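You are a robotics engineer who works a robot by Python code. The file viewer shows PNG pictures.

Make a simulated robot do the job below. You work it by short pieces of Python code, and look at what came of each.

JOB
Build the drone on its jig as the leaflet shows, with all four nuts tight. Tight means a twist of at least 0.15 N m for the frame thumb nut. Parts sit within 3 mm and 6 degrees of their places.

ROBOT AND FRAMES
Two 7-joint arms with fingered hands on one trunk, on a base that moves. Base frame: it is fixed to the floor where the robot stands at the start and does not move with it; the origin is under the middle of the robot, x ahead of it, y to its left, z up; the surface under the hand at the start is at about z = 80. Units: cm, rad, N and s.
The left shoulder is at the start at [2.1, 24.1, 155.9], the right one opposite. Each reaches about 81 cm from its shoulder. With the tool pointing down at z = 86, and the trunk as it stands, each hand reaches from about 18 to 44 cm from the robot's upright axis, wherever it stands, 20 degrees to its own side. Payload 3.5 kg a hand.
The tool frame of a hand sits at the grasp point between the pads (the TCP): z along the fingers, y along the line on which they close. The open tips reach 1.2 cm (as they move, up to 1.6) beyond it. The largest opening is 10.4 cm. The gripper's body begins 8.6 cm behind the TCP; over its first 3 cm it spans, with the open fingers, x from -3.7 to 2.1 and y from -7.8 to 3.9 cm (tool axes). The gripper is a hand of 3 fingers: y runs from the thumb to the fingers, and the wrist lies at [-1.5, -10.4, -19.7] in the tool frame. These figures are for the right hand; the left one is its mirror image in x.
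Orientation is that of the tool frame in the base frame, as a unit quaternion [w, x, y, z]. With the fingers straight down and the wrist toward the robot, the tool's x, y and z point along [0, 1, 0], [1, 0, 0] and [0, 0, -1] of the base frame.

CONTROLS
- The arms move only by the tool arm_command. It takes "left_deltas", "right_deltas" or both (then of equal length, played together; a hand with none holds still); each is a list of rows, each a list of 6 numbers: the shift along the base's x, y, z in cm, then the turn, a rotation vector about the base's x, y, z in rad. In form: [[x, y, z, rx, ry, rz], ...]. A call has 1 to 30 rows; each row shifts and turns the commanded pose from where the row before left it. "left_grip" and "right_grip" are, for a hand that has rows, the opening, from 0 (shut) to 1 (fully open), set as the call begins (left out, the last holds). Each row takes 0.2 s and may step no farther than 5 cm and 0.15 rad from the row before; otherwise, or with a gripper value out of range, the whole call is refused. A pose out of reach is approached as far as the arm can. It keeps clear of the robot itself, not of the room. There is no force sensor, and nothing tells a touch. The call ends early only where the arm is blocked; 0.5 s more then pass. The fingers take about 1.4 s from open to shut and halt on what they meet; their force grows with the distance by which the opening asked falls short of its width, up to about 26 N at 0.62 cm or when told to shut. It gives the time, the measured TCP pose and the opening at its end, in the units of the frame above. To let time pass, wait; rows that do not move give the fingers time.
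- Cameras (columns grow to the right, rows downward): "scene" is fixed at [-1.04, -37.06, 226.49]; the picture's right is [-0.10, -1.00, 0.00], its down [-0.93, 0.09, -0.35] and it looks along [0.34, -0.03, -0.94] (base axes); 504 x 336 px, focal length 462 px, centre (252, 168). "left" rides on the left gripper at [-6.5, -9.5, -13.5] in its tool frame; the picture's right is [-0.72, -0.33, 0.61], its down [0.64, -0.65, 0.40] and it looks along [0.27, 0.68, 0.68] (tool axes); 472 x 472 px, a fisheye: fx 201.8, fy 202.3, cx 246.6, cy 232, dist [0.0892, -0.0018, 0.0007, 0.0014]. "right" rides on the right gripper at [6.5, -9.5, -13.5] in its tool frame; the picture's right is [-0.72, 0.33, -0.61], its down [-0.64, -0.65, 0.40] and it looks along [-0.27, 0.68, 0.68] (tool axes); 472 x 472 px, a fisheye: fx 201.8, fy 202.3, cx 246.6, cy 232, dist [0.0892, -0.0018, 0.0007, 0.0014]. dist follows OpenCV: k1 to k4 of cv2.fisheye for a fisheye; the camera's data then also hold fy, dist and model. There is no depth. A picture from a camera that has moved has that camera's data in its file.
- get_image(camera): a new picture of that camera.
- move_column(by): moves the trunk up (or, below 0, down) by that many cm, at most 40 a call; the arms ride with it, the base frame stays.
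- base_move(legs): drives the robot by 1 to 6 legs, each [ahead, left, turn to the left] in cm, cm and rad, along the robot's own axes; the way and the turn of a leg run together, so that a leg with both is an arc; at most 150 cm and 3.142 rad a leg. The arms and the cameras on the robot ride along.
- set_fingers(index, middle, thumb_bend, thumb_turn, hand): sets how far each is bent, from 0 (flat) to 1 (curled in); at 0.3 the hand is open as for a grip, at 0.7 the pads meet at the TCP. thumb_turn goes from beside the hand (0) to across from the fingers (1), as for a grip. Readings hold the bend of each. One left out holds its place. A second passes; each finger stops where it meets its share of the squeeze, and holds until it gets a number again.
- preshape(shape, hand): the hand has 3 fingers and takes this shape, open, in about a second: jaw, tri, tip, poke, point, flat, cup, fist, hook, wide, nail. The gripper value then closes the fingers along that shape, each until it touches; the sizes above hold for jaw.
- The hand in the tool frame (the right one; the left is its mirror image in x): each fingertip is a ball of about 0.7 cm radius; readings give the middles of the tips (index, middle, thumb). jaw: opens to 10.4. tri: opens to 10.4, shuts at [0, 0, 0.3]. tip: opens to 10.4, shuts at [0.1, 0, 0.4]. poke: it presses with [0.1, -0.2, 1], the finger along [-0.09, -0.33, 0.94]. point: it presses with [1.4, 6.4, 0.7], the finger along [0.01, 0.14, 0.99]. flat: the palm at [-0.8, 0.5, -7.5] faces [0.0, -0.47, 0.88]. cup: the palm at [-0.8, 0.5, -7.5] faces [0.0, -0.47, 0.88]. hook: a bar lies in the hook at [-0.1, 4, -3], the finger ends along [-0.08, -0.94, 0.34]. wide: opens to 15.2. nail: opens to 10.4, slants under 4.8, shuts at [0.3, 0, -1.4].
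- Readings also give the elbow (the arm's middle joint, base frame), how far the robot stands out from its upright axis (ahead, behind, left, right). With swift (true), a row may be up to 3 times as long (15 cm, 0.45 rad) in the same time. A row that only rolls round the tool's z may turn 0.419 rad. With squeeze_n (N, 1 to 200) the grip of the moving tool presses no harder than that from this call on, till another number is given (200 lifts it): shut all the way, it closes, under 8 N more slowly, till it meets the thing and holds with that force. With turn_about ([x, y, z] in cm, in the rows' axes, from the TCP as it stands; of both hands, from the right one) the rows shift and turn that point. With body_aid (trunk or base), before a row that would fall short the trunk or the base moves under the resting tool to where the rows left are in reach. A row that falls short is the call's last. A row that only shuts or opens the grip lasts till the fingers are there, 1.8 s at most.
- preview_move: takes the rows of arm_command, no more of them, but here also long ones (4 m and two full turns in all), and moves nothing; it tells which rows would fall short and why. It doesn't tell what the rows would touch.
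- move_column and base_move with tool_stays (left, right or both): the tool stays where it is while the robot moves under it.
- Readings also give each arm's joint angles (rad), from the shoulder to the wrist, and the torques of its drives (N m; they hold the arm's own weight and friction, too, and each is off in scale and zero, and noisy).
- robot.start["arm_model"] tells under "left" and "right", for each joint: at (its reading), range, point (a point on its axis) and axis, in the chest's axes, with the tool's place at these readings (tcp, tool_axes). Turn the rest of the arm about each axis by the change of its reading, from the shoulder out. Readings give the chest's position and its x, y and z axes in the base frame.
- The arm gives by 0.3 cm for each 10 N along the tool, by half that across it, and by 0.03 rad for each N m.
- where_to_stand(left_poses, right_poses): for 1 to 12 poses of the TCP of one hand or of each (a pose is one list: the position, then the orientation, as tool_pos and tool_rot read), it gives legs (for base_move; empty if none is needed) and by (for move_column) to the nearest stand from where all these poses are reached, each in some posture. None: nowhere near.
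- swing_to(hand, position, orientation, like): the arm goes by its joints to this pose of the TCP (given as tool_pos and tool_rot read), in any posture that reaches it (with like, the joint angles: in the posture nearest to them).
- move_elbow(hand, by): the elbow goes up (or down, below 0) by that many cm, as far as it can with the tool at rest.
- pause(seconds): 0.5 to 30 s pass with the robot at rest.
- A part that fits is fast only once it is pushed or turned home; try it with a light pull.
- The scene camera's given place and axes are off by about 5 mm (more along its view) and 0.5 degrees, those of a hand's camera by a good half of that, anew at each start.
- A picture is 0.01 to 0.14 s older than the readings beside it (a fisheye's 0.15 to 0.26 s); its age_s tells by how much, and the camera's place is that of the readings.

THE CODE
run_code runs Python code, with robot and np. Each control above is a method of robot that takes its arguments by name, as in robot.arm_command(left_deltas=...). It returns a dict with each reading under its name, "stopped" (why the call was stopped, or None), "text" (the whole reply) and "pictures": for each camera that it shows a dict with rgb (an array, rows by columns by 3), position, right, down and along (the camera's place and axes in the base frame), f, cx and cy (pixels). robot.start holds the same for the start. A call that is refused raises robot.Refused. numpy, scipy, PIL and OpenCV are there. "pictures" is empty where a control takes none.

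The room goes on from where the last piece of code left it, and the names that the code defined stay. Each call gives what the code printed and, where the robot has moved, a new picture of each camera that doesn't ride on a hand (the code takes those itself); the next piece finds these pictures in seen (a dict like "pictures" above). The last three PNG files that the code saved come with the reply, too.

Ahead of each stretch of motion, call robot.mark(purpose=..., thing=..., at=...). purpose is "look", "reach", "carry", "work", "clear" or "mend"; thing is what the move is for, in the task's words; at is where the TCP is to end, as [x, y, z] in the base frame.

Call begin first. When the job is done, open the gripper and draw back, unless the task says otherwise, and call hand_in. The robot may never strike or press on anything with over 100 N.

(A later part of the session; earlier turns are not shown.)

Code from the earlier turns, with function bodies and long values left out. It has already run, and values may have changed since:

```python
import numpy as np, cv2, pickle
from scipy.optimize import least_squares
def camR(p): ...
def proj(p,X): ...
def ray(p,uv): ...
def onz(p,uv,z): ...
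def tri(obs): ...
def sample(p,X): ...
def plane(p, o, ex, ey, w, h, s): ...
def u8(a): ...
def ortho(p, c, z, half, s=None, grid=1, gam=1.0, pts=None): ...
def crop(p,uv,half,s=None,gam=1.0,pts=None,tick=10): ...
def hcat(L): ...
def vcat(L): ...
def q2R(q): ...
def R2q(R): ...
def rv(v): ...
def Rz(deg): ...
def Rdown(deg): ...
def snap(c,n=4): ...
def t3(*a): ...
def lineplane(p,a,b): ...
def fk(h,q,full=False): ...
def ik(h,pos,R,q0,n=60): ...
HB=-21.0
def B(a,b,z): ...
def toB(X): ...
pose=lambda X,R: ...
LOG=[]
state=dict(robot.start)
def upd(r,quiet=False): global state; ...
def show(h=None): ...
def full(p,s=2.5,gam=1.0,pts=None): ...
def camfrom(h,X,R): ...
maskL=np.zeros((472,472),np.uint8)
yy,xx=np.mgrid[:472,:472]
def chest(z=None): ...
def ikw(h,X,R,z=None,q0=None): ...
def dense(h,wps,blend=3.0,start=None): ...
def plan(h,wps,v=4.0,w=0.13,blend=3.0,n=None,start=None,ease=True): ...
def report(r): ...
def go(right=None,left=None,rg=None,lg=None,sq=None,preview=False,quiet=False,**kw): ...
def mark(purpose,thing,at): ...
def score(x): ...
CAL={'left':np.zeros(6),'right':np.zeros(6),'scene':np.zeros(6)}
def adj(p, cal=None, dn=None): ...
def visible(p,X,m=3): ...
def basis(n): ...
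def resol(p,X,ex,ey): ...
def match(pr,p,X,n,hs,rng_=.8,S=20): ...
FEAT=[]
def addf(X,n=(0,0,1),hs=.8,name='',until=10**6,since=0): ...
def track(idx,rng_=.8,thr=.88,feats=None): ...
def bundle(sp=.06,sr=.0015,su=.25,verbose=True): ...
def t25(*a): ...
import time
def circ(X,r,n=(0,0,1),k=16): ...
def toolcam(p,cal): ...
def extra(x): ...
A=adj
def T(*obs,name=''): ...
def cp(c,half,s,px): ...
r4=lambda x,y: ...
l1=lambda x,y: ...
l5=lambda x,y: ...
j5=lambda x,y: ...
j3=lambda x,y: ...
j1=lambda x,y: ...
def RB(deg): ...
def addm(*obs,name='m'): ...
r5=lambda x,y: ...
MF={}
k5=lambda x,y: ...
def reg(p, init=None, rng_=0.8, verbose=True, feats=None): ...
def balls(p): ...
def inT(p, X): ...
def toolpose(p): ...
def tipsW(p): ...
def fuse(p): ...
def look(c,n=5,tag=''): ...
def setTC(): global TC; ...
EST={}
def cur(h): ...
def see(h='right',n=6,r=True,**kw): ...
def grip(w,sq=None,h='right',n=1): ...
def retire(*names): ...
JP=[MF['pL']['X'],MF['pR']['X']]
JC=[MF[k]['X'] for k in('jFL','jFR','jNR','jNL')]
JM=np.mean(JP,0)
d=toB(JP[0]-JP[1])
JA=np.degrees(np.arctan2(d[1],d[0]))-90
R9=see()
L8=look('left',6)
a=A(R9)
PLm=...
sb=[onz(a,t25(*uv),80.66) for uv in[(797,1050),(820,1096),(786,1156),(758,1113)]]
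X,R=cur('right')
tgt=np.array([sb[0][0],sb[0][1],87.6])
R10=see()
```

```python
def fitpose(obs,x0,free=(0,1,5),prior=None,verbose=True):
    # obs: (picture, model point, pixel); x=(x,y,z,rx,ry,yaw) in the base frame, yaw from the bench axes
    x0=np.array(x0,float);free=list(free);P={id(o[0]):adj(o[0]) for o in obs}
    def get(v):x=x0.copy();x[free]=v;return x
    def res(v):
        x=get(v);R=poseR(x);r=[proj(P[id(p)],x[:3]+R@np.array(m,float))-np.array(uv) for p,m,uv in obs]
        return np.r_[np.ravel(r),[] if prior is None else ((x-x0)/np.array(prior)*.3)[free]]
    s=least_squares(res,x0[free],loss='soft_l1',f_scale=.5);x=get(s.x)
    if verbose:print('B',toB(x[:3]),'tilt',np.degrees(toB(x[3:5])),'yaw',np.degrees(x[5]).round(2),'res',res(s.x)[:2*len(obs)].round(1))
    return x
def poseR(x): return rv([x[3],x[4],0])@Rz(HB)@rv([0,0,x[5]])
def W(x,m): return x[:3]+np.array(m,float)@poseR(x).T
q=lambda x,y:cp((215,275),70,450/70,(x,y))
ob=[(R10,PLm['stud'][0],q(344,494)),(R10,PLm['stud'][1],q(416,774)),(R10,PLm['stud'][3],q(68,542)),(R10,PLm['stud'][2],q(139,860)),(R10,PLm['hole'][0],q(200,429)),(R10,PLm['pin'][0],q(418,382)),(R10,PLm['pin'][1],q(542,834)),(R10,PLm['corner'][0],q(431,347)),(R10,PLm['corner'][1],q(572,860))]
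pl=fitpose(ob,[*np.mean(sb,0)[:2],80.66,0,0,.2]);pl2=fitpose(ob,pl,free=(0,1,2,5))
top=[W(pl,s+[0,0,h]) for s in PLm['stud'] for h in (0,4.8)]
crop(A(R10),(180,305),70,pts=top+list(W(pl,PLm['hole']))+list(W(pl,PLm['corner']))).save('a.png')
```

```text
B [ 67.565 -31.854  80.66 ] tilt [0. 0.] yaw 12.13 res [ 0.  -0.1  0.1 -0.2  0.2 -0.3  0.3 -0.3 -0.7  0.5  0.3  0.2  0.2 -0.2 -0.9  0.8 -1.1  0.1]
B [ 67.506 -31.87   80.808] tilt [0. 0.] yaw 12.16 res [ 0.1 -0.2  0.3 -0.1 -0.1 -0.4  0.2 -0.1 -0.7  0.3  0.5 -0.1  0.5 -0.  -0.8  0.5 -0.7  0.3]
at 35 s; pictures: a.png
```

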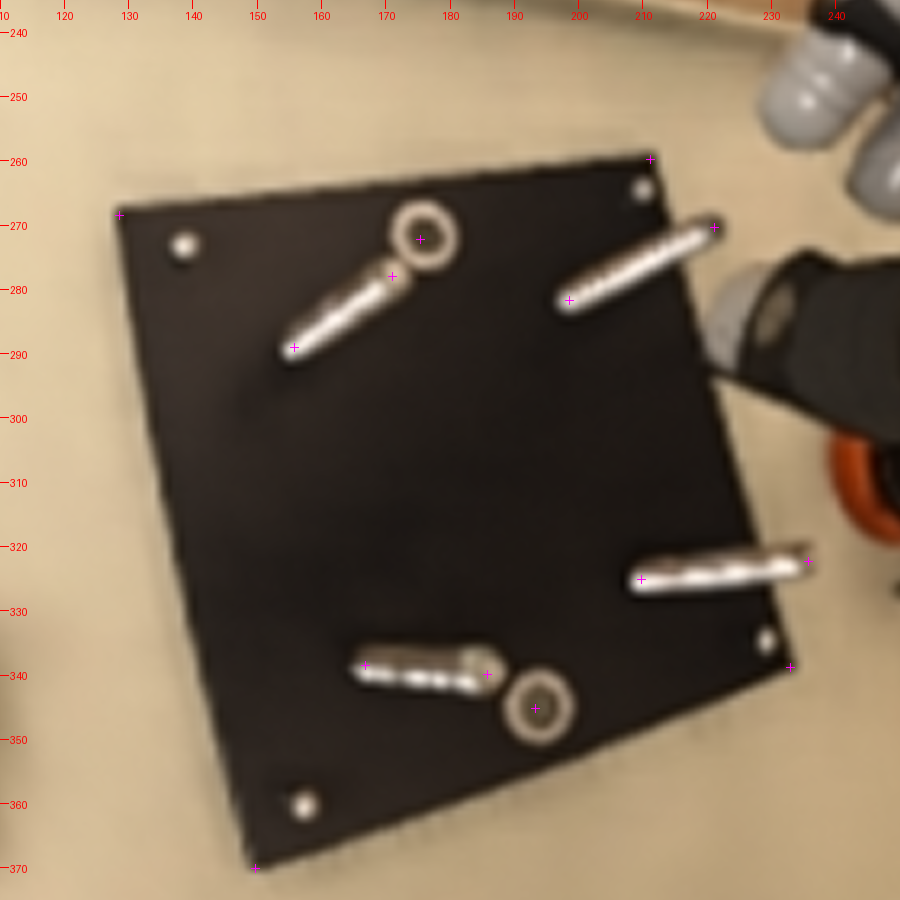

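```python
X,R=cur('right')
r=upd(robot.preshape(shape='tip',hand='right'));print(state['right_fingertips'],state['right_width'])
EST['right']=(state['time_s'],X,R)
Rg=RB(57.13);tgt=pl[:3]-Rg@[0.04,0,0];tgt[2]=84.4
mark('mend','bottom plate',tgt)
go(right=[([tgt[0],tgt[1],87],Rg),(tgt,Rg)],rg=8.3/10.4,v=1.3,blend=1)
R11=see();print(R11['tips']);print(inT(R11,W(pl,PLm['stud']+[0,0,3.4])))
crop(A(R11),(215,285),65,pts=[W(pl,s+[0,0,h]) for s in PLm['stud'] for h in (0,4.8)]+list(W(pl,PLm['hole']))+balls(R11)).save('a.png')
```

```text
[[0.15, 5.66, 0.31], [-1.04, -0.39, -4.31], [0.05, -5.65, 0.26]] 9.88
right B [ 67.485 -31.819  84.29 ] rot/down [ 0.1  0.4 57.4] w 8.36 elbow [ 41.2 -57.6 112.1] q [-0.197, 1.049, -0.082, 1.772, 1.244, -0.726, -0.424]
t 37.8 chest [ 17.  -13.4 127.8] [8.36, -19.46, 0.132]
reg 23 57 med 0.03 [-0.006  0.004  0.046] [ 0.053 -0.131 -0.003]
[[-0.04  4.92  0.44]
 [-0.92 -0.37 -4.66]
 [-0.03 -4.91  0.27]]
[[-0.154  3.352  0.198]
 [-3.531 -0.06   0.192]
 [-0.119 -3.437  0.204]
 [ 3.258 -0.025  0.209]]
at 38 s; pictures: scene, a.png
```

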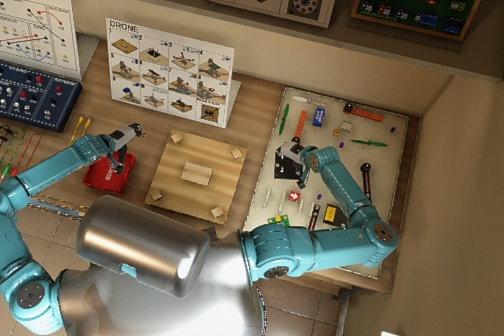

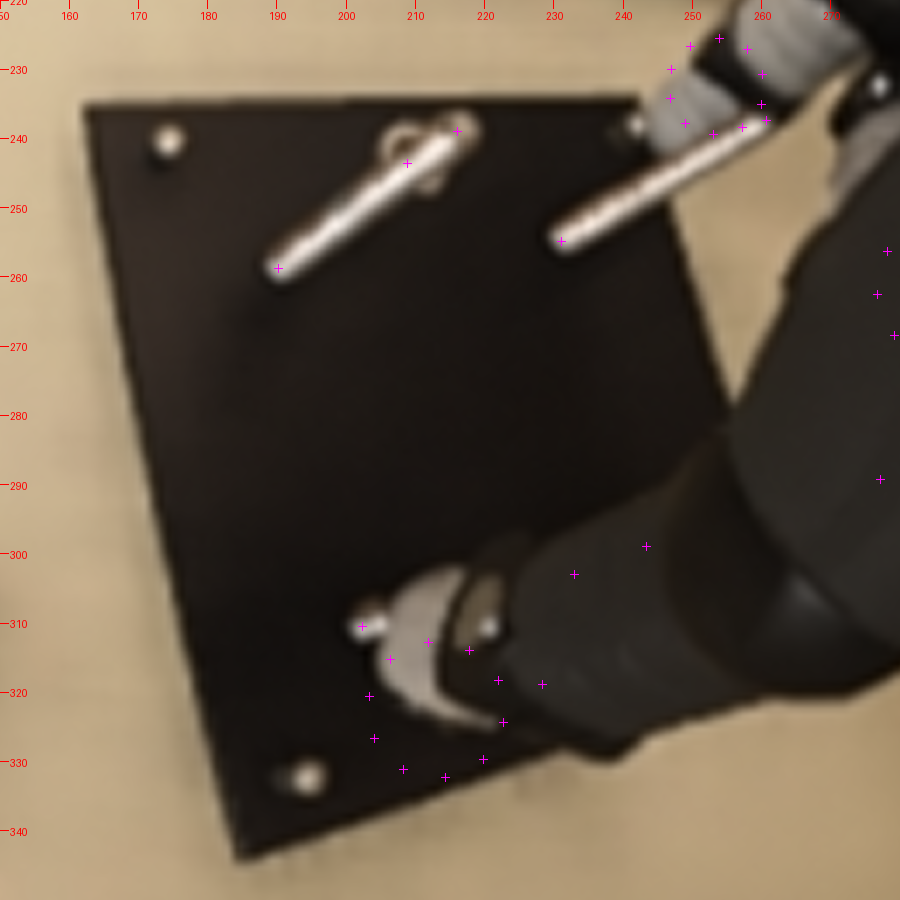

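```python
r=upd(robot.pause(seconds=0.5));print(state['right_fingertips'],state['right_width'],state['right_bend'],state['time_s'])
R12=see();print(inT(R12,W(pl,PLm['stud']+[0,0,3.4])))
crop(A(R12),(215,285),65,pts=[W(pl,s+[0,0,h]) for s in PLm['stud'] for h in (0,4.8)]+list(W(pl,PLm['hole']))+balls(R12)).save('a.png')
```

```text
[[-0.04, 4.92, 0.44], [-0.92, -0.37, -4.66], [-0.03, -4.91, 0.27]] 8.21 [0.37, 0.93, 0.4, 0.98] 38.3
reg 24 57 med 0.04 [ 0.015 -0.015  0.035] [-0.025 -0.113 -0.011]
[[-0.116  3.341  0.2  ]
 [-3.493 -0.07   0.196]
 [-0.082 -3.448  0.206]
 [ 3.295 -0.037  0.21 ]]
at 38 s; pictures: scene, a.png
```

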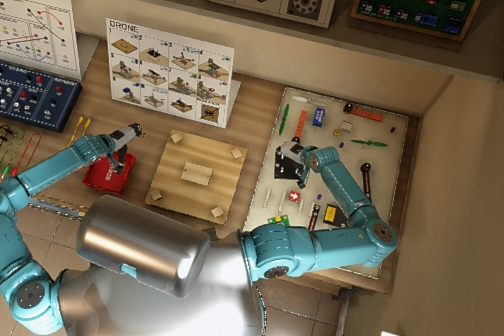

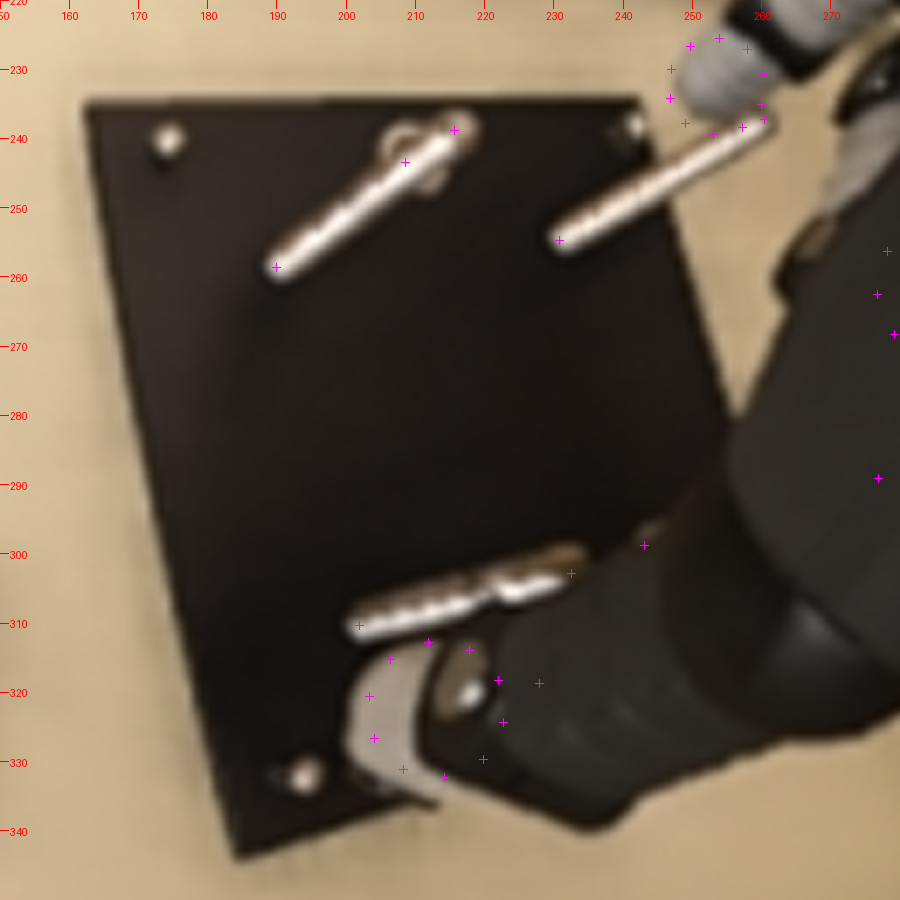

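```python
def nudge(d,rot=(0,0,0),h='right',n=1,dwell=2,about=None,**kw):
    row=[float(x)/n for x in list(d)+list(rot)]
    a={h+'_deltas':[row]*n+[[0.]*6]*dwell};a.update(kw)
    if about is not None:a['turn_about']=[float(x) for x in about]
    r=upd(robot.arm_command(**a));report(r);return r
X,R=cur('right')
nudge(R@[-0.12,-0.05,0],(0,0,np.radians(-.25)))
R13=see();print(inT(R13,W(pl,PLm['stud']+[0,0,3.4])),state['right_width'])
```

```text
reg 25 57 med 0.04 [-0.009 -0.044  0.043] [-0.028  0.009  0.012]
[[-0.     3.415  0.205]
 [-3.407  0.034  0.201]
 [-0.025 -3.373  0.211]
 [ 3.381  0.009  0.215]] 8.04
at 39 s; pictures: scene
```

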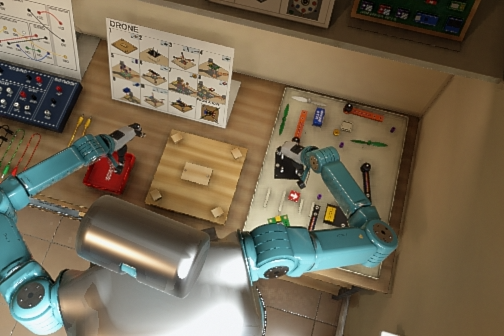

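```python
lib5=r'''
from scipy.ndimage import map_coordinates
def e_rect(hx,hy,z0,z1,c=(0,0),step=.4,pol=0,sides=(0,1,2,3)):
    # outline of a box; each sample: top point, bottom point, outward normal, polarity (+1: brighter outside)
    L=[]
    for k,(n,h,t,ht) in enumerate((((1,0),hx,(0,1),hy),((0,-1),hy,(1,0),hx),((-1,0),hx,(0,1),hy),((0,1),hy,(1,0),hx))):
        if k not in sides:continue
        for s in np.linspace(-ht+.25,ht-.25,max(2,int(2*ht/step))):
            xy=np.array(c)+h*np.array(n)+s*np.array(t);L.append(([*xy,z1],[*xy,z0],[*n,0],pol))
    return L
def e_circ(c,r,z0,z1,pol=0,n=14):
    return [([c[0]+r*np.cos(t),c[1]+r*np.sin(t),z1],[c[0]+r*np.cos(t),c[1]+r*np.sin(t),z0],[np.cos(t),np.sin(t),0],pol) for t in np.arange(n)*2*np.pi/n]
def hand_mask(p,w=None):
    m=np.zeros((472,472),np.uint8)
    if p['cam']=='scene':return np.zeros((336,504),np.uint8)
    if p['cam']=='left':m|=maskL
    else:
        cv2.fillPoly(m,[np.array([(471,205),(445,216),(380,190),(315,173),(272,200),(270,245),(255,275),(258,330),(335,285),(370,335),(400,355),(405,415),(471,471)])],1);m[np.hypot(xx-246,yy-232)>246]=1
    return m
def finger_mask(p,pr):
    # the right hand's fingers (as in picture pr) as they show in picture p
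    a=adj(p);X,R=toolpose(pr);m=np.zeros(p['rgb'].shape[:2],np.uint8);t=pr['tips']
    ch=[]
    for k in(0,1):
        if t[k][2]>-2: ch.append(([t[k],t[k]+[0,.9+.1*(5-t[k][1]),-1.5],[t[k][0],3.3+.55*t[k][1],-3.6],[t[k][0],4.3,-8]],[.8,.9,1.05,1.2]))
    ch.append(([t[2],t[2]+[0,-.3-.13*(5+t[2][1]),-2.0],[0,-2.6+.5*t[2][1],-4.8],[0,-3.5,-8]],[.95,1.15,1.5,2.2]))
    for P,Rr in ch:
        for i in range(3):
            for s in np.linspace(0,1,8):
                Y=X+R@(np.array(P[i])*(1-s)+np.array(P[i+1])*s);r=Rr[i]*(1-s)+Rr[i+1]*s;d=Y-a['position']
                cv2.fillPoly(m,[proj(a,np.array(circ(Y,r,d/np.linalg.norm(d),12))).round().astype(np.int32)],1)
    return m
def edgefit(pics,model,x0,free=(0,1,2,3,4,5),prior=(1,1,1,.2,.2,.2),rngs=(4,2.5,1.5),thr=5,hand=None,verbose=True,masks=None,chan=None):
    x=np.array(x0,float);free=list(free);x0=x.copy()
    Pt=np.array([m[0] for m in model],float);Pb=np.array([m[1] for m in model],float);Nn=np.array([m[2] for m in model],float);pol=np.array([m[3] for m in model])
    AA=[adj(p) for p in pics];MM=[]
    for k,p in enumerate(pics):
        m=hand_mask(p)
        if hand is not None:m=m|finger_mask(p,hand)
        if masks and masks[k] is not None:m=m|masks[k]
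        MM.append(m)
    for rg in rngs:
        O=[]
        for a,m in zip(AA,MM):
            R=poseR(x);Wt=x[:3]+Pt@R.T;Wb=x[:3]+Pb@R.T;Wn=Nn@R.T
            face=((a['position']-Wt)*Wn).sum(1)>0;P=np.where(face[:,None],Pb,Pt);Wp=x[:3]+P@R.T
            uv=proj(a,Wp);tg=proj(a,Wp+.05*np.cross(R[:,2],Wn))-uv;n=np.c_[tg[:,1],-tg[:,0]];n/=np.linalg.norm(n,axis=1)[:,None]
            n*=np.sign(((proj(a,Wp+.05*Wn)-uv)*n).sum(1))[:,None]
            s=np.arange(-rg-.5,rg+.51,.25);Q=uv[:,None]+s[None,:,None]*n[:,None]
            img=a['rgb'] if chan is None else (a['rgb']@np.array(chan,float))[...,None]
            V=np.stack([map_coordinates(img[...,c],[Q[...,1],Q[...,0]],order=3,mode='nearest') for c in range(img.shape[2])],-1)
            D=(V[:,4:]-V[:,:-4]);G=np.where(pol[:,None]==0,np.linalg.norm(D,axis=2)/np.sqrt(img.shape[2]),D.mean(2)*pol[:,None]);s2=s[2:-2]
            for i in range(len(P)):
                q=np.clip(Q[i].round().astype(int),0,[m.shape[1]-1,m.shape[0]-1])
                if m[q[:,1],q[:,0]].any() or (Q[i]<1).any() or (Q[i]>[m.shape[1]-2,m.shape[0]-2]).any():continue
                j=G[i].argmax()
                if 0<j<len(s2)-1 and G[i,j]>thr:
                    d=s2[j]+.125*(G[i,j-1]-G[i,j+1])/(G[i,j-1]-2*G[i,j]+G[i,j+1]);O.append((a,P[i],uv[i]+d*n[i],n[i]))
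        grp=[(a,np.array([o[1] for o in O if o[0] is a]),np.array([o[2] for o in O if o[0] is a]),np.array([o[3] for o in O if o[0] is a])) for a in AA];grp=[g for g in grp if len(g[1])]
        def get(v):y=x0.copy();y[free]=v;return y
        def res(v):
            y=get(v);R=poseR(y)
            return np.concatenate([((proj(a,y[:3]+P@R.T)-U)*N).sum(1) for a,P,U,N in grp]+[((y-x0)/np.array(prior)*.3)[free]])
        sl=least_squares(res,x[free],loss='cauchy',f_scale=.3*max(1,rg/2));x=get(sl.x)
    r=res(sl.x)[:-len(free)]
    edgefit.last=grp
    if verbose:print('B',toB(x[:3]),'tilt',np.degrees(toB(x[3:5])).round(2),'yaw',np.degrees(x[5]).round(2),'n',[len(g[1]) for g in grp],'med %.2f'%np.median(abs(r)))
    return x
def epts(k=0): return list(edgefit.last[k][2])
def hold(p,x):
    X,R=toolpose(p);return (R.T@(x[:3]-X),R.T@poseR(x))
def pose_of(X,R):
    z=R[:,2];ax=np.cross([0,0,1],z);s=np.linalg.norm(ax);t=ax/(s+1e-12)*np.arctan2(s,z[2]);Y=Rz(-HB)@rv(t).T@R
    return np.r_[X,t[:2],np.arctan2(Y[1,0],Y[0,0])]
def held(H,h='right'):
    X,R=cur(h);return pose_of(X+R@H[0],R@H[1])
def tool_for(H,x):
    R=poseR(x)@H[1].T;return x[:3]-R@H[0],R
'''
open('lib5.py','w').write(lib5);exec(lib5)
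M_PL=e_rect(4.75,4.75,-.3,0,pol=1)+e_circ((0,3.8),.56,0,0,-1)+e_circ((0,-3.8),.56,0,0,-1)
p0=edgefit([R10],M_PL,pl,hand=R10);p1=edgefit([R13],M_PL,pl,hand=R13)
p1=edgefit([R13],M_PL,pl,free=(0,1,5),hand=R13);print(hold(R13,p1)[0])
mark('mend','bottom plate',cur('right')[0]+[0,0,1])
grip(6.4,3)
nudge([0,0,1.0],n=2)
print(state['right_width'],state['right_fingertips'],state['time_s'])
R14=see();p2=edgefit([R14],M_PL,p1+[0,0,1,0,0,0],hand=R14);H=hold(R14,p2);print(H[0],inT(R14,W(p2,PLm['stud']+[0,0,3.4])))
crop(A(R14),(215,285),65,pts=epts()).save('a.png')
```

```text
B [ 67.558 -31.816  80.825] tilt [-0.21  0.67] yaw 12.08 n [114] med 0.09
B [ 67.607 -31.833  80.78 ] tilt [0.55 0.63] yaw 12.0 n [75] med 0.09
B [ 67.652 -31.755  80.66 ] tilt [0. 0.] yaw 11.71 n [74] med 0.15
[-0.04   0.155  3.608]
width 6.66 [[0.02, 4.25, 0.36], [-0.94, -0.37, -5.14], [0.01, -4.16, 0.33]] [0.43, 0.96, 0.44, 1.0] t 40.1
6.62 [[0.02, 4.25, 0.36], [-0.94, -0.25, -5.23], [0.01, -4.16, 0.33]] 41.1
reg 26 58 med 0.03 [ 0.045 -0.046 -0.073] [-0.012 -0.    -0.025]
B [ 67.583 -31.925  81.802] tilt [1.64 1.65] yaw 12.03 n [71] med 0.10
[-0.039 -0.001  3.487] [[-0.162  3.361  0.058]
 [-3.559 -0.027  0.218]
 [-0.173 -3.427  0.122]
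 [ 3.224 -0.04  -0.038]]
at 41 s; pictures: scene, a.png
```

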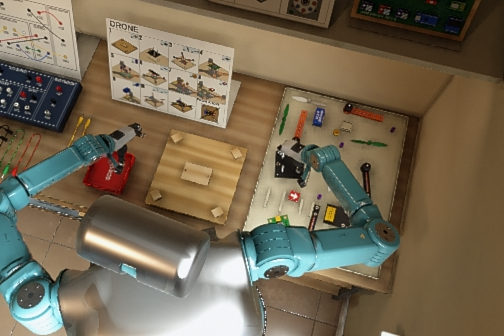

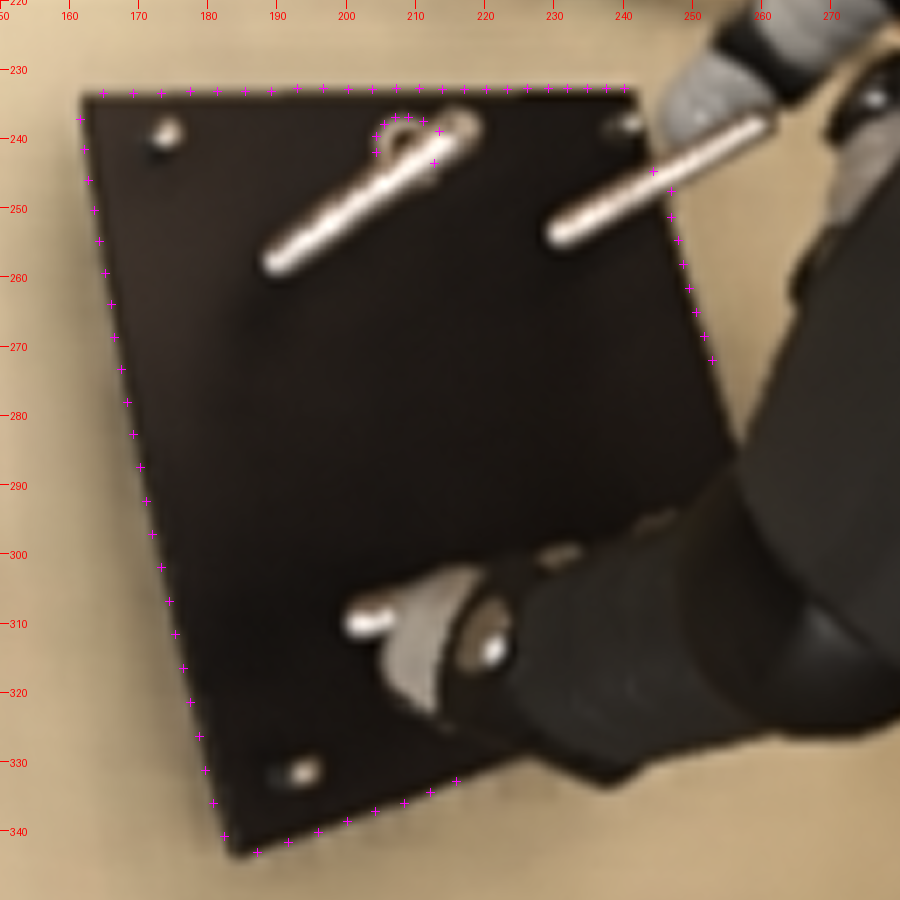

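```python
def shift(pa,pb,uv,h=6,r=4):
    S=4;A_=np.asarray(crop(pa,uv,h,s=S,tick=0),np.float32);B_=np.asarray(crop(pb,uv,h+r,s=S,tick=0),np.float32)
    m=cv2.matchTemplate(B_,A_,cv2.TM_CCOEFF_NORMED);j,i=np.unravel_index(m.argmax(),m.shape)
    if not(0<i<m.shape[1]-1 and 0<j<m.shape[0]-1):return None
    di=.5*(m[j,i-1]-m[j,i+1])/(m[j,i-1]-2*m[j,i]+m[j,i+1]);dj=.5*(m[j-1,i]-m[j+1,i])/(m[j-1,i]-2*m[j,i]+m[j+1,i])
    return np.array([(i+di)/S-r,(j+dj)/S-r]).round(2)
UV=[(174,239),(190,257),(231,254),(194,331),(217,238),(163,235),(251,234),(220,312)]
print([shift(R13,R14,u,4) for u in UV])
r=upd(robot.pause(seconds=1));print(state['right_width'],state['right_fingertips'],state['time_s'])
R15=see();print([shift(R14,R15,u,4) for u in UV])
```

```text
[array([0.16, 0.06]), array([0.08, 0.29]), array([0.1 , 0.36]), array([-0.04,  0.51]), array([1.02, 1.02]), array([ 0.08, -0.22]), array([3.35, 0.3 ]), None]
6.62 [[0.02, 4.25, 0.36], [-0.94, -0.25, -5.23], [0.01, -4.16, 0.33]] 42.1
reg 27 58 med 0.03 [ 0.045 -0.085 -0.028] [-0.006  0.005 -0.032]
[array([0.17, 0.25]), array([0.11, 0.26]), array([0.31, 0.28]), array([0.12, 0.44]), array([-0.22,  0.1 ]), array([0.14, 0.41]), array([0.02, 0.02]), array([ 0.  , -0.01])]
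at 42 s; pictures: scene
```

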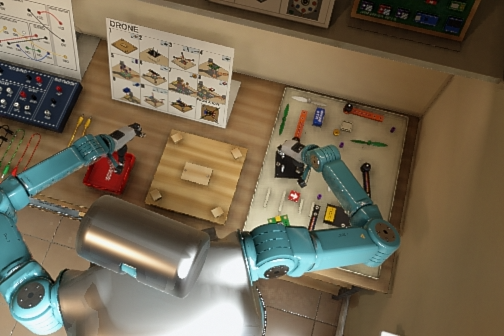

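```python
print(shift(R14,R15,(260,238),3),shift(R14,R15,(203,310),3))
JP=[MF['pL']['X'],MF['pR']['X']];JM=np.mean(JP,0);d=toB(JP[0]-JP[1]);JA=np.degrees(np.arctan2(d[1],d[0]))-90;print(toB(JM),JA)
p2=edgefit([R15],M_PL,p2,hand=R15);H=hold(R15,p2)
X,R=cur('right');Rg=RB(57.13-12.03+JA);tgt=JM-Rg@H[0];tgt[2]=88.5
mark('carry','bottom plate',[tgt[0],tgt[1],87.2])
go(right=[(X+[0,0,4.5],R),(tgt+[0,0,1.4],Rg),(tgt,Rg)],v=3,blend=2.5)
R16=see();L9=see('left');print(state['right_width'],state['right_fingertips'])
p3=edgefit([R16,L9],M_PL,held(H),hand=R16)
print(inT(R16,W(p3,PLm['stud']+[0,0,3.4])))
hcat([crop(A(R16),(215,285),65,pts=epts(0)),crop(A(L9),(400,140),65,pts=epts(1),gam=.8)]).save('a.png')
```

```text
[-0.03  0.  ] [0.39 0.16]
[56.159 -3.475 83.781] -0.7275027430070793
B [ 67.63  -31.984  81.841] tilt [1.35 1.12] yaw 12.01 n [71] med 0.07
right B [56.253 -3.396 88.39 ] rot/down [-0.2  0.1 44.4] w 6.63 elbow [ 41.6 -37.   99.7] q [0.283, 0.337, -0.648, 2.046, 0.12, -1.407, 0.48]
t 45.4 chest [ 17.  -13.4 127.8] [8.36, -19.46, 0.132]
reg 28 37 med 0.04 [ 0.081 -0.151  0.112] [-0.145  0.18  -0.042]
reg 29 41 med 0.03 [-0.028  0.016 -0.01 ] [ 0.003 -0.049 -0.049]
6.63 [[0.02, 4.25, 0.36], [-0.94, -0.25, -5.23], [0.01, -4.16, 0.33]]
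B [56.481 -3.466 84.834] tilt [-0.8   0.28] yaw -1.38 n [62, 112] med 0.16
[[-0.098  3.537  0.263]
 [-3.448  0.1    0.228]
 [-0.011 -3.25   0.215]
 [ 3.339  0.187  0.25 ]]
at 45 s; pictures: scene, a.png
```

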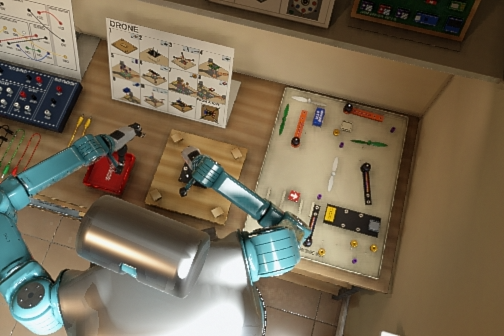

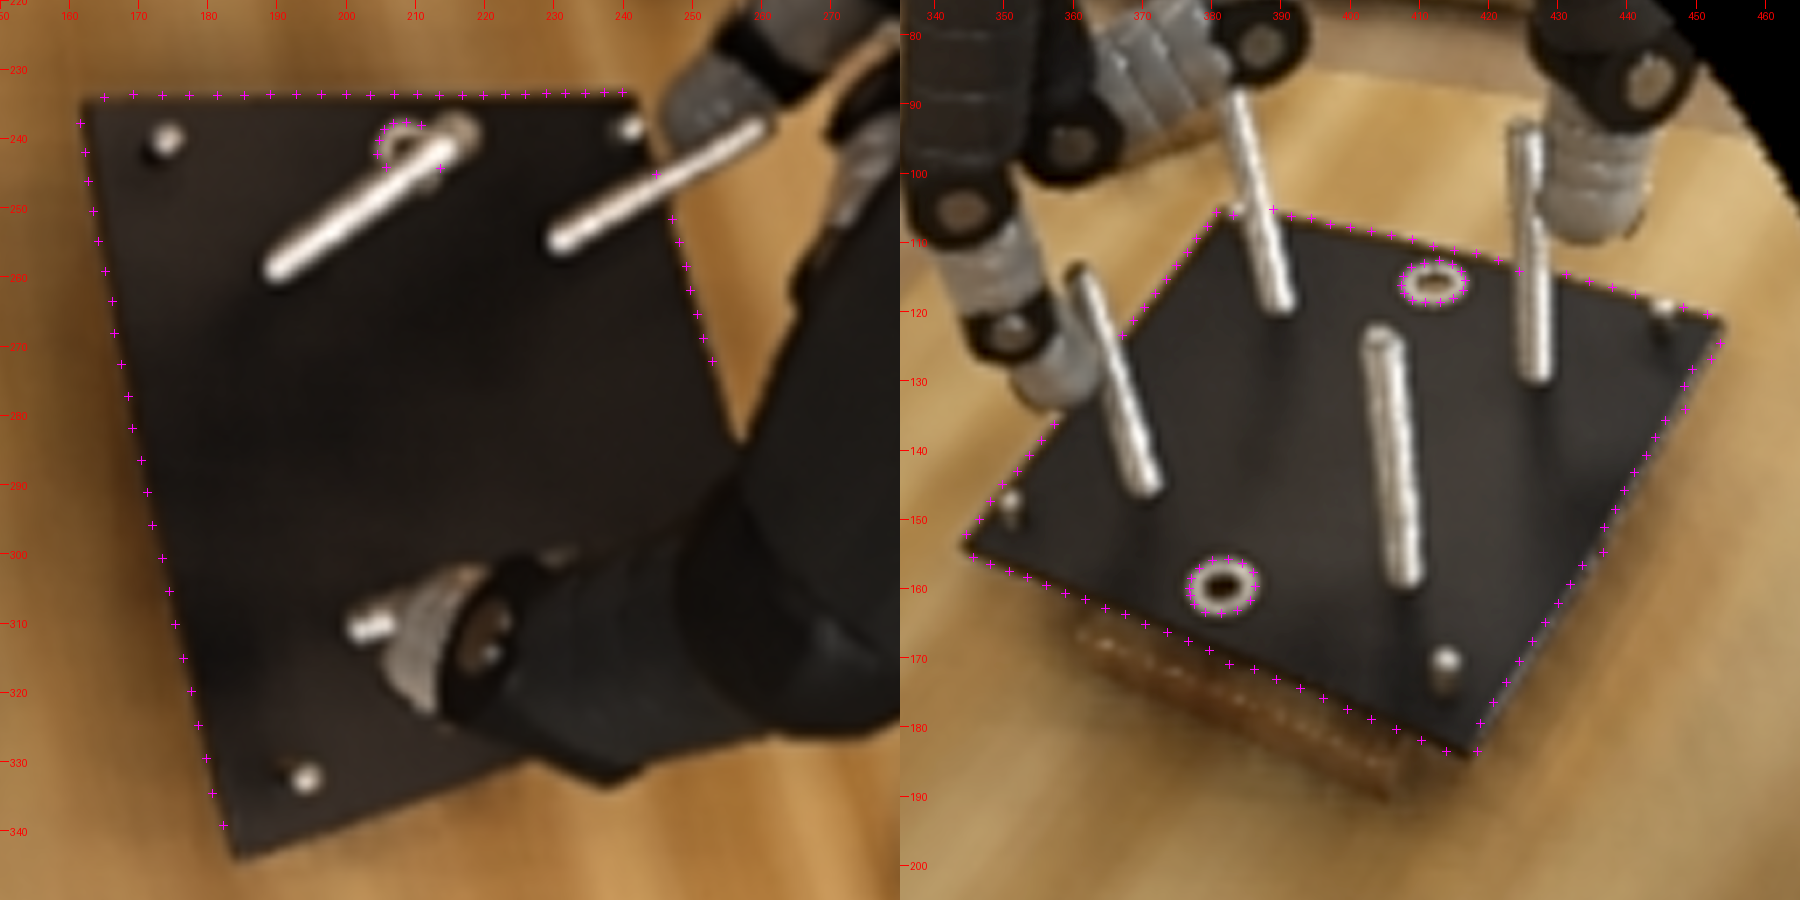

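```python
pL=edgefit([L9],M_PL,p3,hand=R16);pR=edgefit([R16],M_PL,p3,hand=R16)
dn=R16['dn'].copy();R16['dn']=np.zeros(6);edgefit([R16],M_PL,p3,hand=R16);edgefit([R16,L9],M_PL,p3,hand=R16);R16['dn']=dn
q=lambda x,y:cp((400,140),65,450/65,(x-900,y))
for z in (84.7,84.85,85):print(z,toB(onz(A(L9),q(1222,587),z)),toB(onz(A(L9),q(1434,281),z)))
print([toB(x) for x in JP],toB(onz(A(L9),j5(1208,611)[1],83.3)),toB(onz(A(L9),j5(1488,207)[1],83.3)))
```

```text
B [56.639 -3.667 84.588] tilt [-1.68  0.  ] yaw -1.55 n [106] med 0.12
B [56.372 -3.579 85.039] tilt [0.12 1.35] yaw -0.9 n [71] med 0.08
B [56.25  -3.455 84.926] tilt [0.32 1.24] yaw -0.85 n [71] med 0.08
B [56.335 -3.437 84.891] tilt [-0.55 -0.83] yaw -0.8 n [69, 101] med 0.21
84.7 [56.537  0.254 84.7  ] [56.491 -7.523 84.7  ]
84.85 [56.451  0.359 84.85 ] [56.406 -7.357 84.85 ]
85 [56.366  0.463 85.   ] [56.321 -7.19  85.   ]
[array([56.207,  0.34 , 83.774]), array([56.11 , -7.289, 83.787])] [56.264  0.339 83.3  ] [56.168 -7.316 83.3  ]
at 45 s; pictures: none, as the robot has not moved
```

```python
nudge(B(-0.17,-0.02,-0.7),(0,0,np.radians(.3)),n=2)
R17=see();L10=see('left');print(state['right_width'])
p4=p3+np.r_[B(-.2,0,-.6),0,0,.005]
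edgefit([R17],M_PL,p4,hand=R17);edgefit([L10],M_PL,p4,hand=R17);p4=edgefit([R17,L10],M_PL,p4,hand=R17)
crop(A(L10),(400,145),50,pts=[[*x[:2],z] for x in JP for z in (83.3,83.8,84.3)],gam=.8).save('a.png')
```

```text
reg 30 37 med 0.05 [ 0.116  0.029 -0.017] [ 0.044  0.049 -0.442]
reg 31 41 med 0.03 [-0.018  0.039 -0.016] [-0.01  -0.044 -0.046]
6.63
B [56.184 -3.548 84.281] tilt [1.79 1.94] yaw -0.49 n [74] med 0.10
B [56.389 -3.587 83.888] tilt [0.17 1.72] yaw -1.46 n [104] med 0.16
B [56.263 -3.43  84.082] tilt [0.86 1.49] yaw -0.95 n [66, 108] med 0.21
at 47 s; pictures: scene, a.png
```

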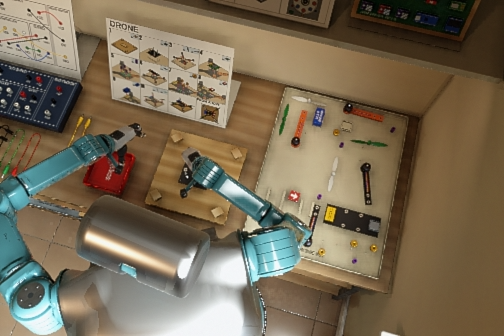

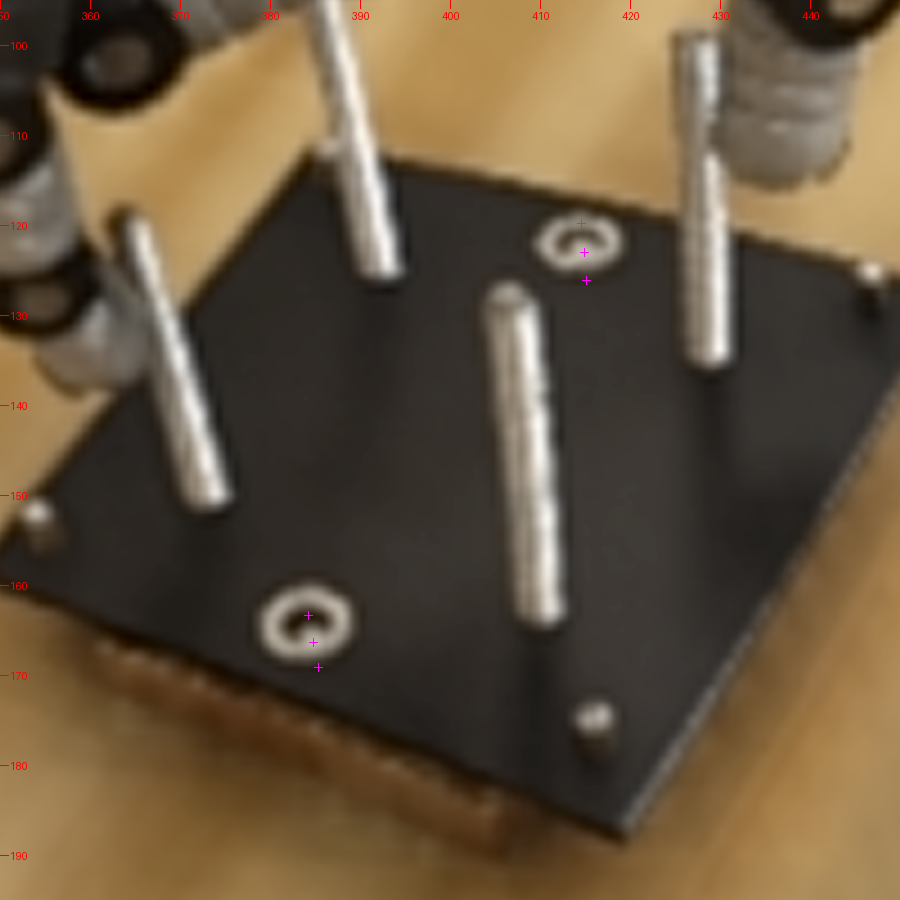

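```python
nudge(B(-0.03,0,-0.7),n=3)
R18=see();L11=see('left');print(state['right_width'],state['right_tool_pos'])
p5=p4+[0,0,-.5,0,0,0];p5[3:5]=0
edgefit([R18],M_PL,p5,hand=R18);edgefit([L11],M_PL,p5,hand=R18);p5=edgefit([R18,L11],M_PL,p5,hand=R18)
crop(A(L11),(400,148),56,gam=.8).save('a.png')
```

```text
reg 32 37 med 0.05 [ 0.11  -0.057  0.063] [-0.036  0.14   0.074]
reg 33 41 med 0.03 [-0.026  0.044 -0.008] [-0.011 -0.06  -0.045]
6.58 [51.12, -23.26, 87.07]
B [56.138 -3.553 83.817] tilt [0.16 0.81] yaw -0.39 n [73] med 0.12
B [56.345 -3.551 83.415] tilt [-0.88  0.51] yaw -1.0 n [107] med 0.13
B [56.24  -3.432 83.571] tilt [-0.34  0.28] yaw -0.69 n [65, 108] med 0.16
at 48 s; pictures: scene, a.png
```

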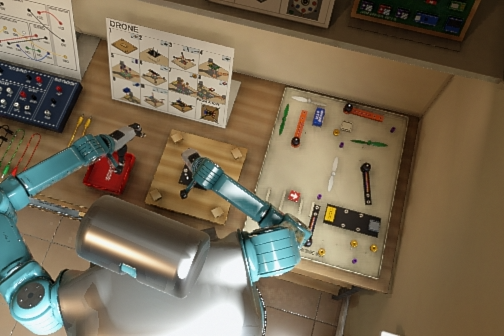

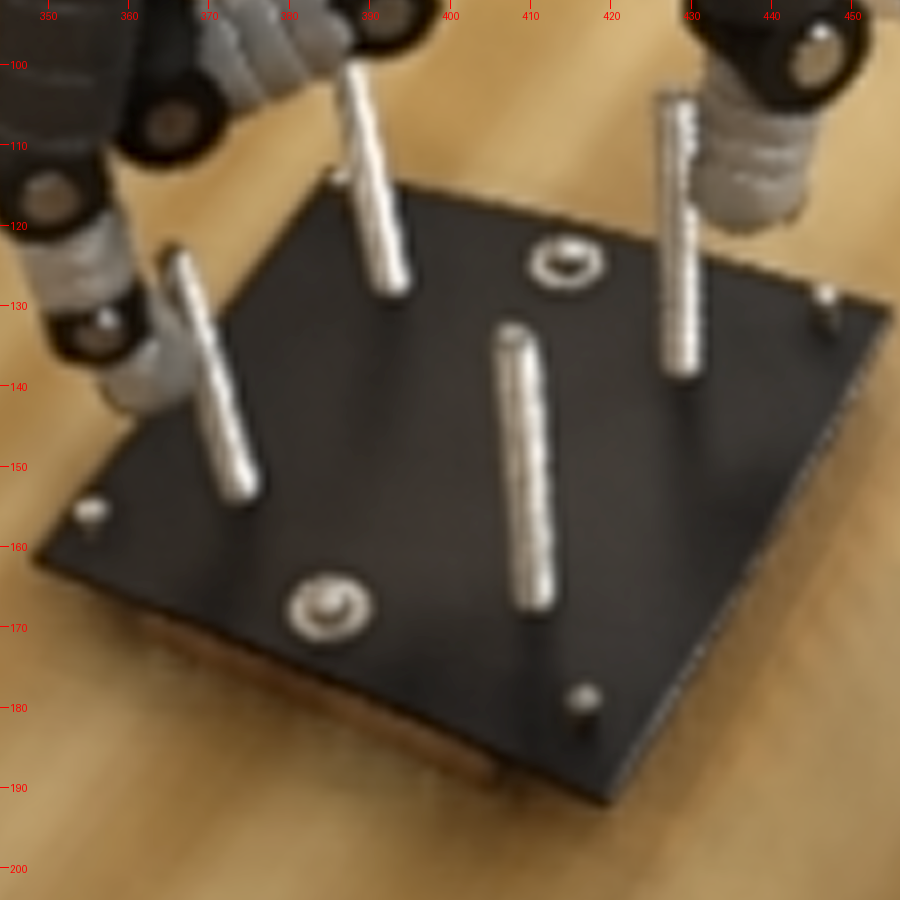

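```python
X,R=cur('right')
mark('clear','bottom plate',X+[0,0,5])
grip(8.8,26)
go(right=[(X+[0,0,5],R)],v=2)
R19=see();L12=see('left')
edgefit([R19],M_PL,p5,hand=R19);edgefit([L12],M_PL,p5,hand=R19);PJ=edgefit([R19,L12],M_PL,p5,hand=R19)
pts=[W(PJ,s+[0,0,h]) for s in PLm['stud'] for h in (0,4.8)]+list(W(PJ,PLm['pin']))+list(W(PJ,PLm['hole']))
hcat([crop(A(R19),(195,290),60,pts=pts,gam=.8),crop(A(L12),(400,142),56,pts=pts,gam=.8)]).save('a.png')
```

```text
width 8.49 [[-0.01, 5.2, 0.37], [-0.9, -0.45, -4.81], [0.04, -5.19, 0.3]] [0.36, 0.93, 0.38, 0.98] t 49.2
right B [55.977 -3.652 92.33 ] rot/down [-0.2  0.1 44.8] w 8.5 elbow [ 42.8 -36.1  99.7] q [0.33, 0.326, -0.625, 2.142, 0.159, -1.545, 0.469]
t 50.7 chest [ 17.  -13.4 127.8] [8.36, -19.46, 0.132]
reg 34 33 med 0.05 [ 0.054 -0.052  0.055] [0.027 0.143 0.091]
reg 35 41 med 0.03 [-0.024  0.036 -0.006] [-0.002 -0.046 -0.036]
B [56.145 -3.566 83.832] tilt [0.88 0.68] yaw -0.2 n [85] med 0.12
B [56.345 -3.543 83.423] tilt [-0.99  0.53] yaw -1.02 n [112] med 0.13
B [56.24  -3.443 83.559] tilt [-0.46  0.12] yaw -0.72 n [76, 113] med 0.20
at 51 s; pictures: scene, a.png
```

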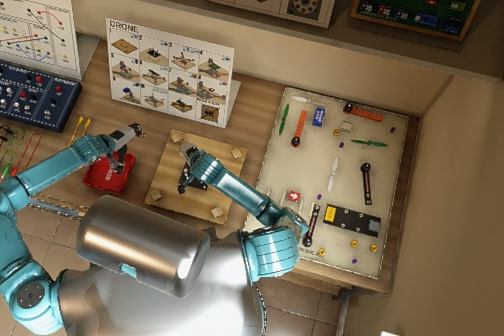

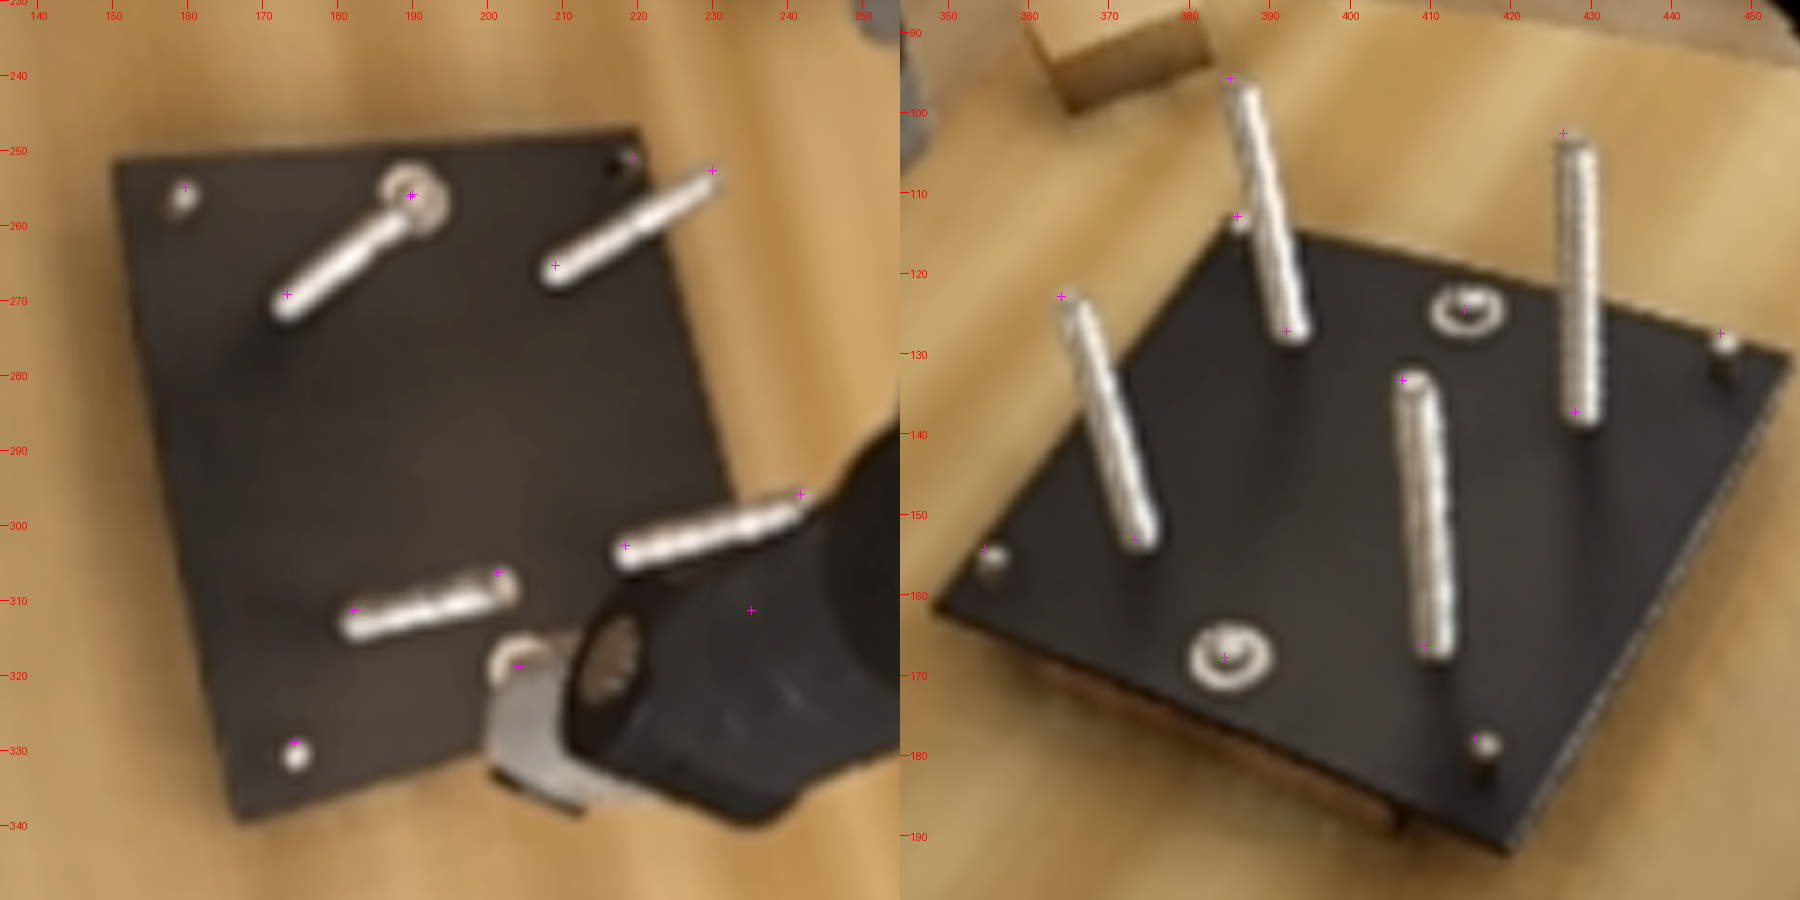

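```python
for i in (23,26,27,29,30,31,33):
    for f in FEAT:f['obs'].pop(i,None)
t0=time.time();bundle(.05,.0012);setTC();print(time.time()-t0)
ims=[]
for p in (R19,L12):
    a=A(p);ims.append(hcat([crop(a,proj(a,W(PJ,s+[0,0,h])),7,s=15,tick=2) for s in PLm['stud'] for h in (0,4.8)]))
    print([np.round(proj(a,W(PJ,s+[0,0,h]))-7).astype(int).tolist() for s in PLm['stud'] for h in (0,4.8)])
vcat(ims).save('a.png')
```

```text
left [ 0.048  0.321 -0.117] [ 0.161 -0.154  0.231] sd [0.073 0.061 0.097] [0.067 0.067 0.052]
right [0.138 0.344 0.728] [-0.117  0.096  0.106] sd [0.071 0.057 0.096] [0.062 0.057 0.047]
scene [-0.017 -0.005  1.001] [-0.126 -0.189  0.338] sd [0.221 0.279 0.181] [0.104 0.083 0.047]
0 scene 59 med 0.06 [0. 0. 0.] [0. 0. 0.]
1 left 64 med 0.04 [ 0.01  -0.012  0.   ] [-0.027 -0.001  0.05 ]
2 right 73 med 0.03 [-0.029 -0.016 -0.01 ] [-0.035  0.013  0.101]
3 left 74 med 0.06 [ 0.045 -0.031  0.004] [ 0.068 -0.001  0.048]
4 right 77 med 0.03 [ 0.035 -0.059 -0.026] [ 0.057 -0.043  0.081]
5 left 58 med 0.04 [ 0.132  0.03  -0.08 ] [-0.017  0.09   0.036]
6 right 78 med 0.03 [-0.011  0.022  0.005] [0.016 0.051 0.079]
7 right 84 med 0.03 [ 0.017 -0.019  0.051] [ 0.051 -0.047  0.095]
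8 left 28 med 0.07 [0.023 0.031 0.075] [-0.174  0.368 -0.085]
9 left 33 med 0.06 [0.189 0.043 0.063] [ 0.046  0.026 -0.008]
10 left 53 med 0.04 [ 0.004  0.011 -0.017] [-0.01  -0.018 -0.043]
11 right 60 med 0.04 [ 0.129  0.067 -0.024] [-0.02   0.23   0.381]
12 scene 54 med 0.05 [0. 0. 0.] [0. 0. 0.]
13 right 79 med 0.04 [-0.084 -0.111  0.152] [-0.01  -0.097 -1.296]
16 right 62 med 0.03 [ 0.04  -0.022 -0.003] [ 0.048 -0.047 -0.049]
17 left 44 med 0.03 [-0.028  0.022 -0.007] [-0.002 -0.011 -0.027]
18 right 60 med 0.04 [-0.056  0.033 -0.042] [ 0.035  0.03  -0.032]
19 right 60 med 0.04 [-0.04   0.022 -0.033] [ 0.005  0.026 -0.073]
20 right 35 med 0.03 [-0.016 -0.01  -0.017] [-0.031  0.008  0.021]
21 left 43 med 0.03 [-0.018 -0.002 -0.001] [ 0.006 -0.013 -0.025]
22 right 57 med 0.03 [ 0.041  0.079 -0.008] [-0.006  0.027 -0.028]
24 right 57 med 0.03 [ 0.002 -0.011  0.03 ] [ 0.013 -0.075  0.008]
25 right 57 med 0.03 [-0.021 -0.037  0.016] [-0.001 -0.008  0.021]
28 right 37 med 0.05 [ 0.042 -0.085  0.018] [-0.077  0.036 -0.088]
32 right 37 med 0.04 [0.052 0.014 0.003] [-0.022  0.033  0.   ]
34 right 33 med 0.04 [ 0.    0.02 -0.  ] [0.02  0.031 0.019]
35 left 41 med 0.03 [-0.026  0.024 -0.005] [ 0.01  -0.02  -0.016]
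2.120081901550293
[[203, 258], [224, 246], [212, 296], [236, 289], [176, 305], [195, 299], [167, 262], [184, 249]]
[[366, 146], [357, 116], [385, 120], [378, 89], [421, 130], [420, 95], [402, 159], [400, 126]]
at 51 s; pictures: a.png
```

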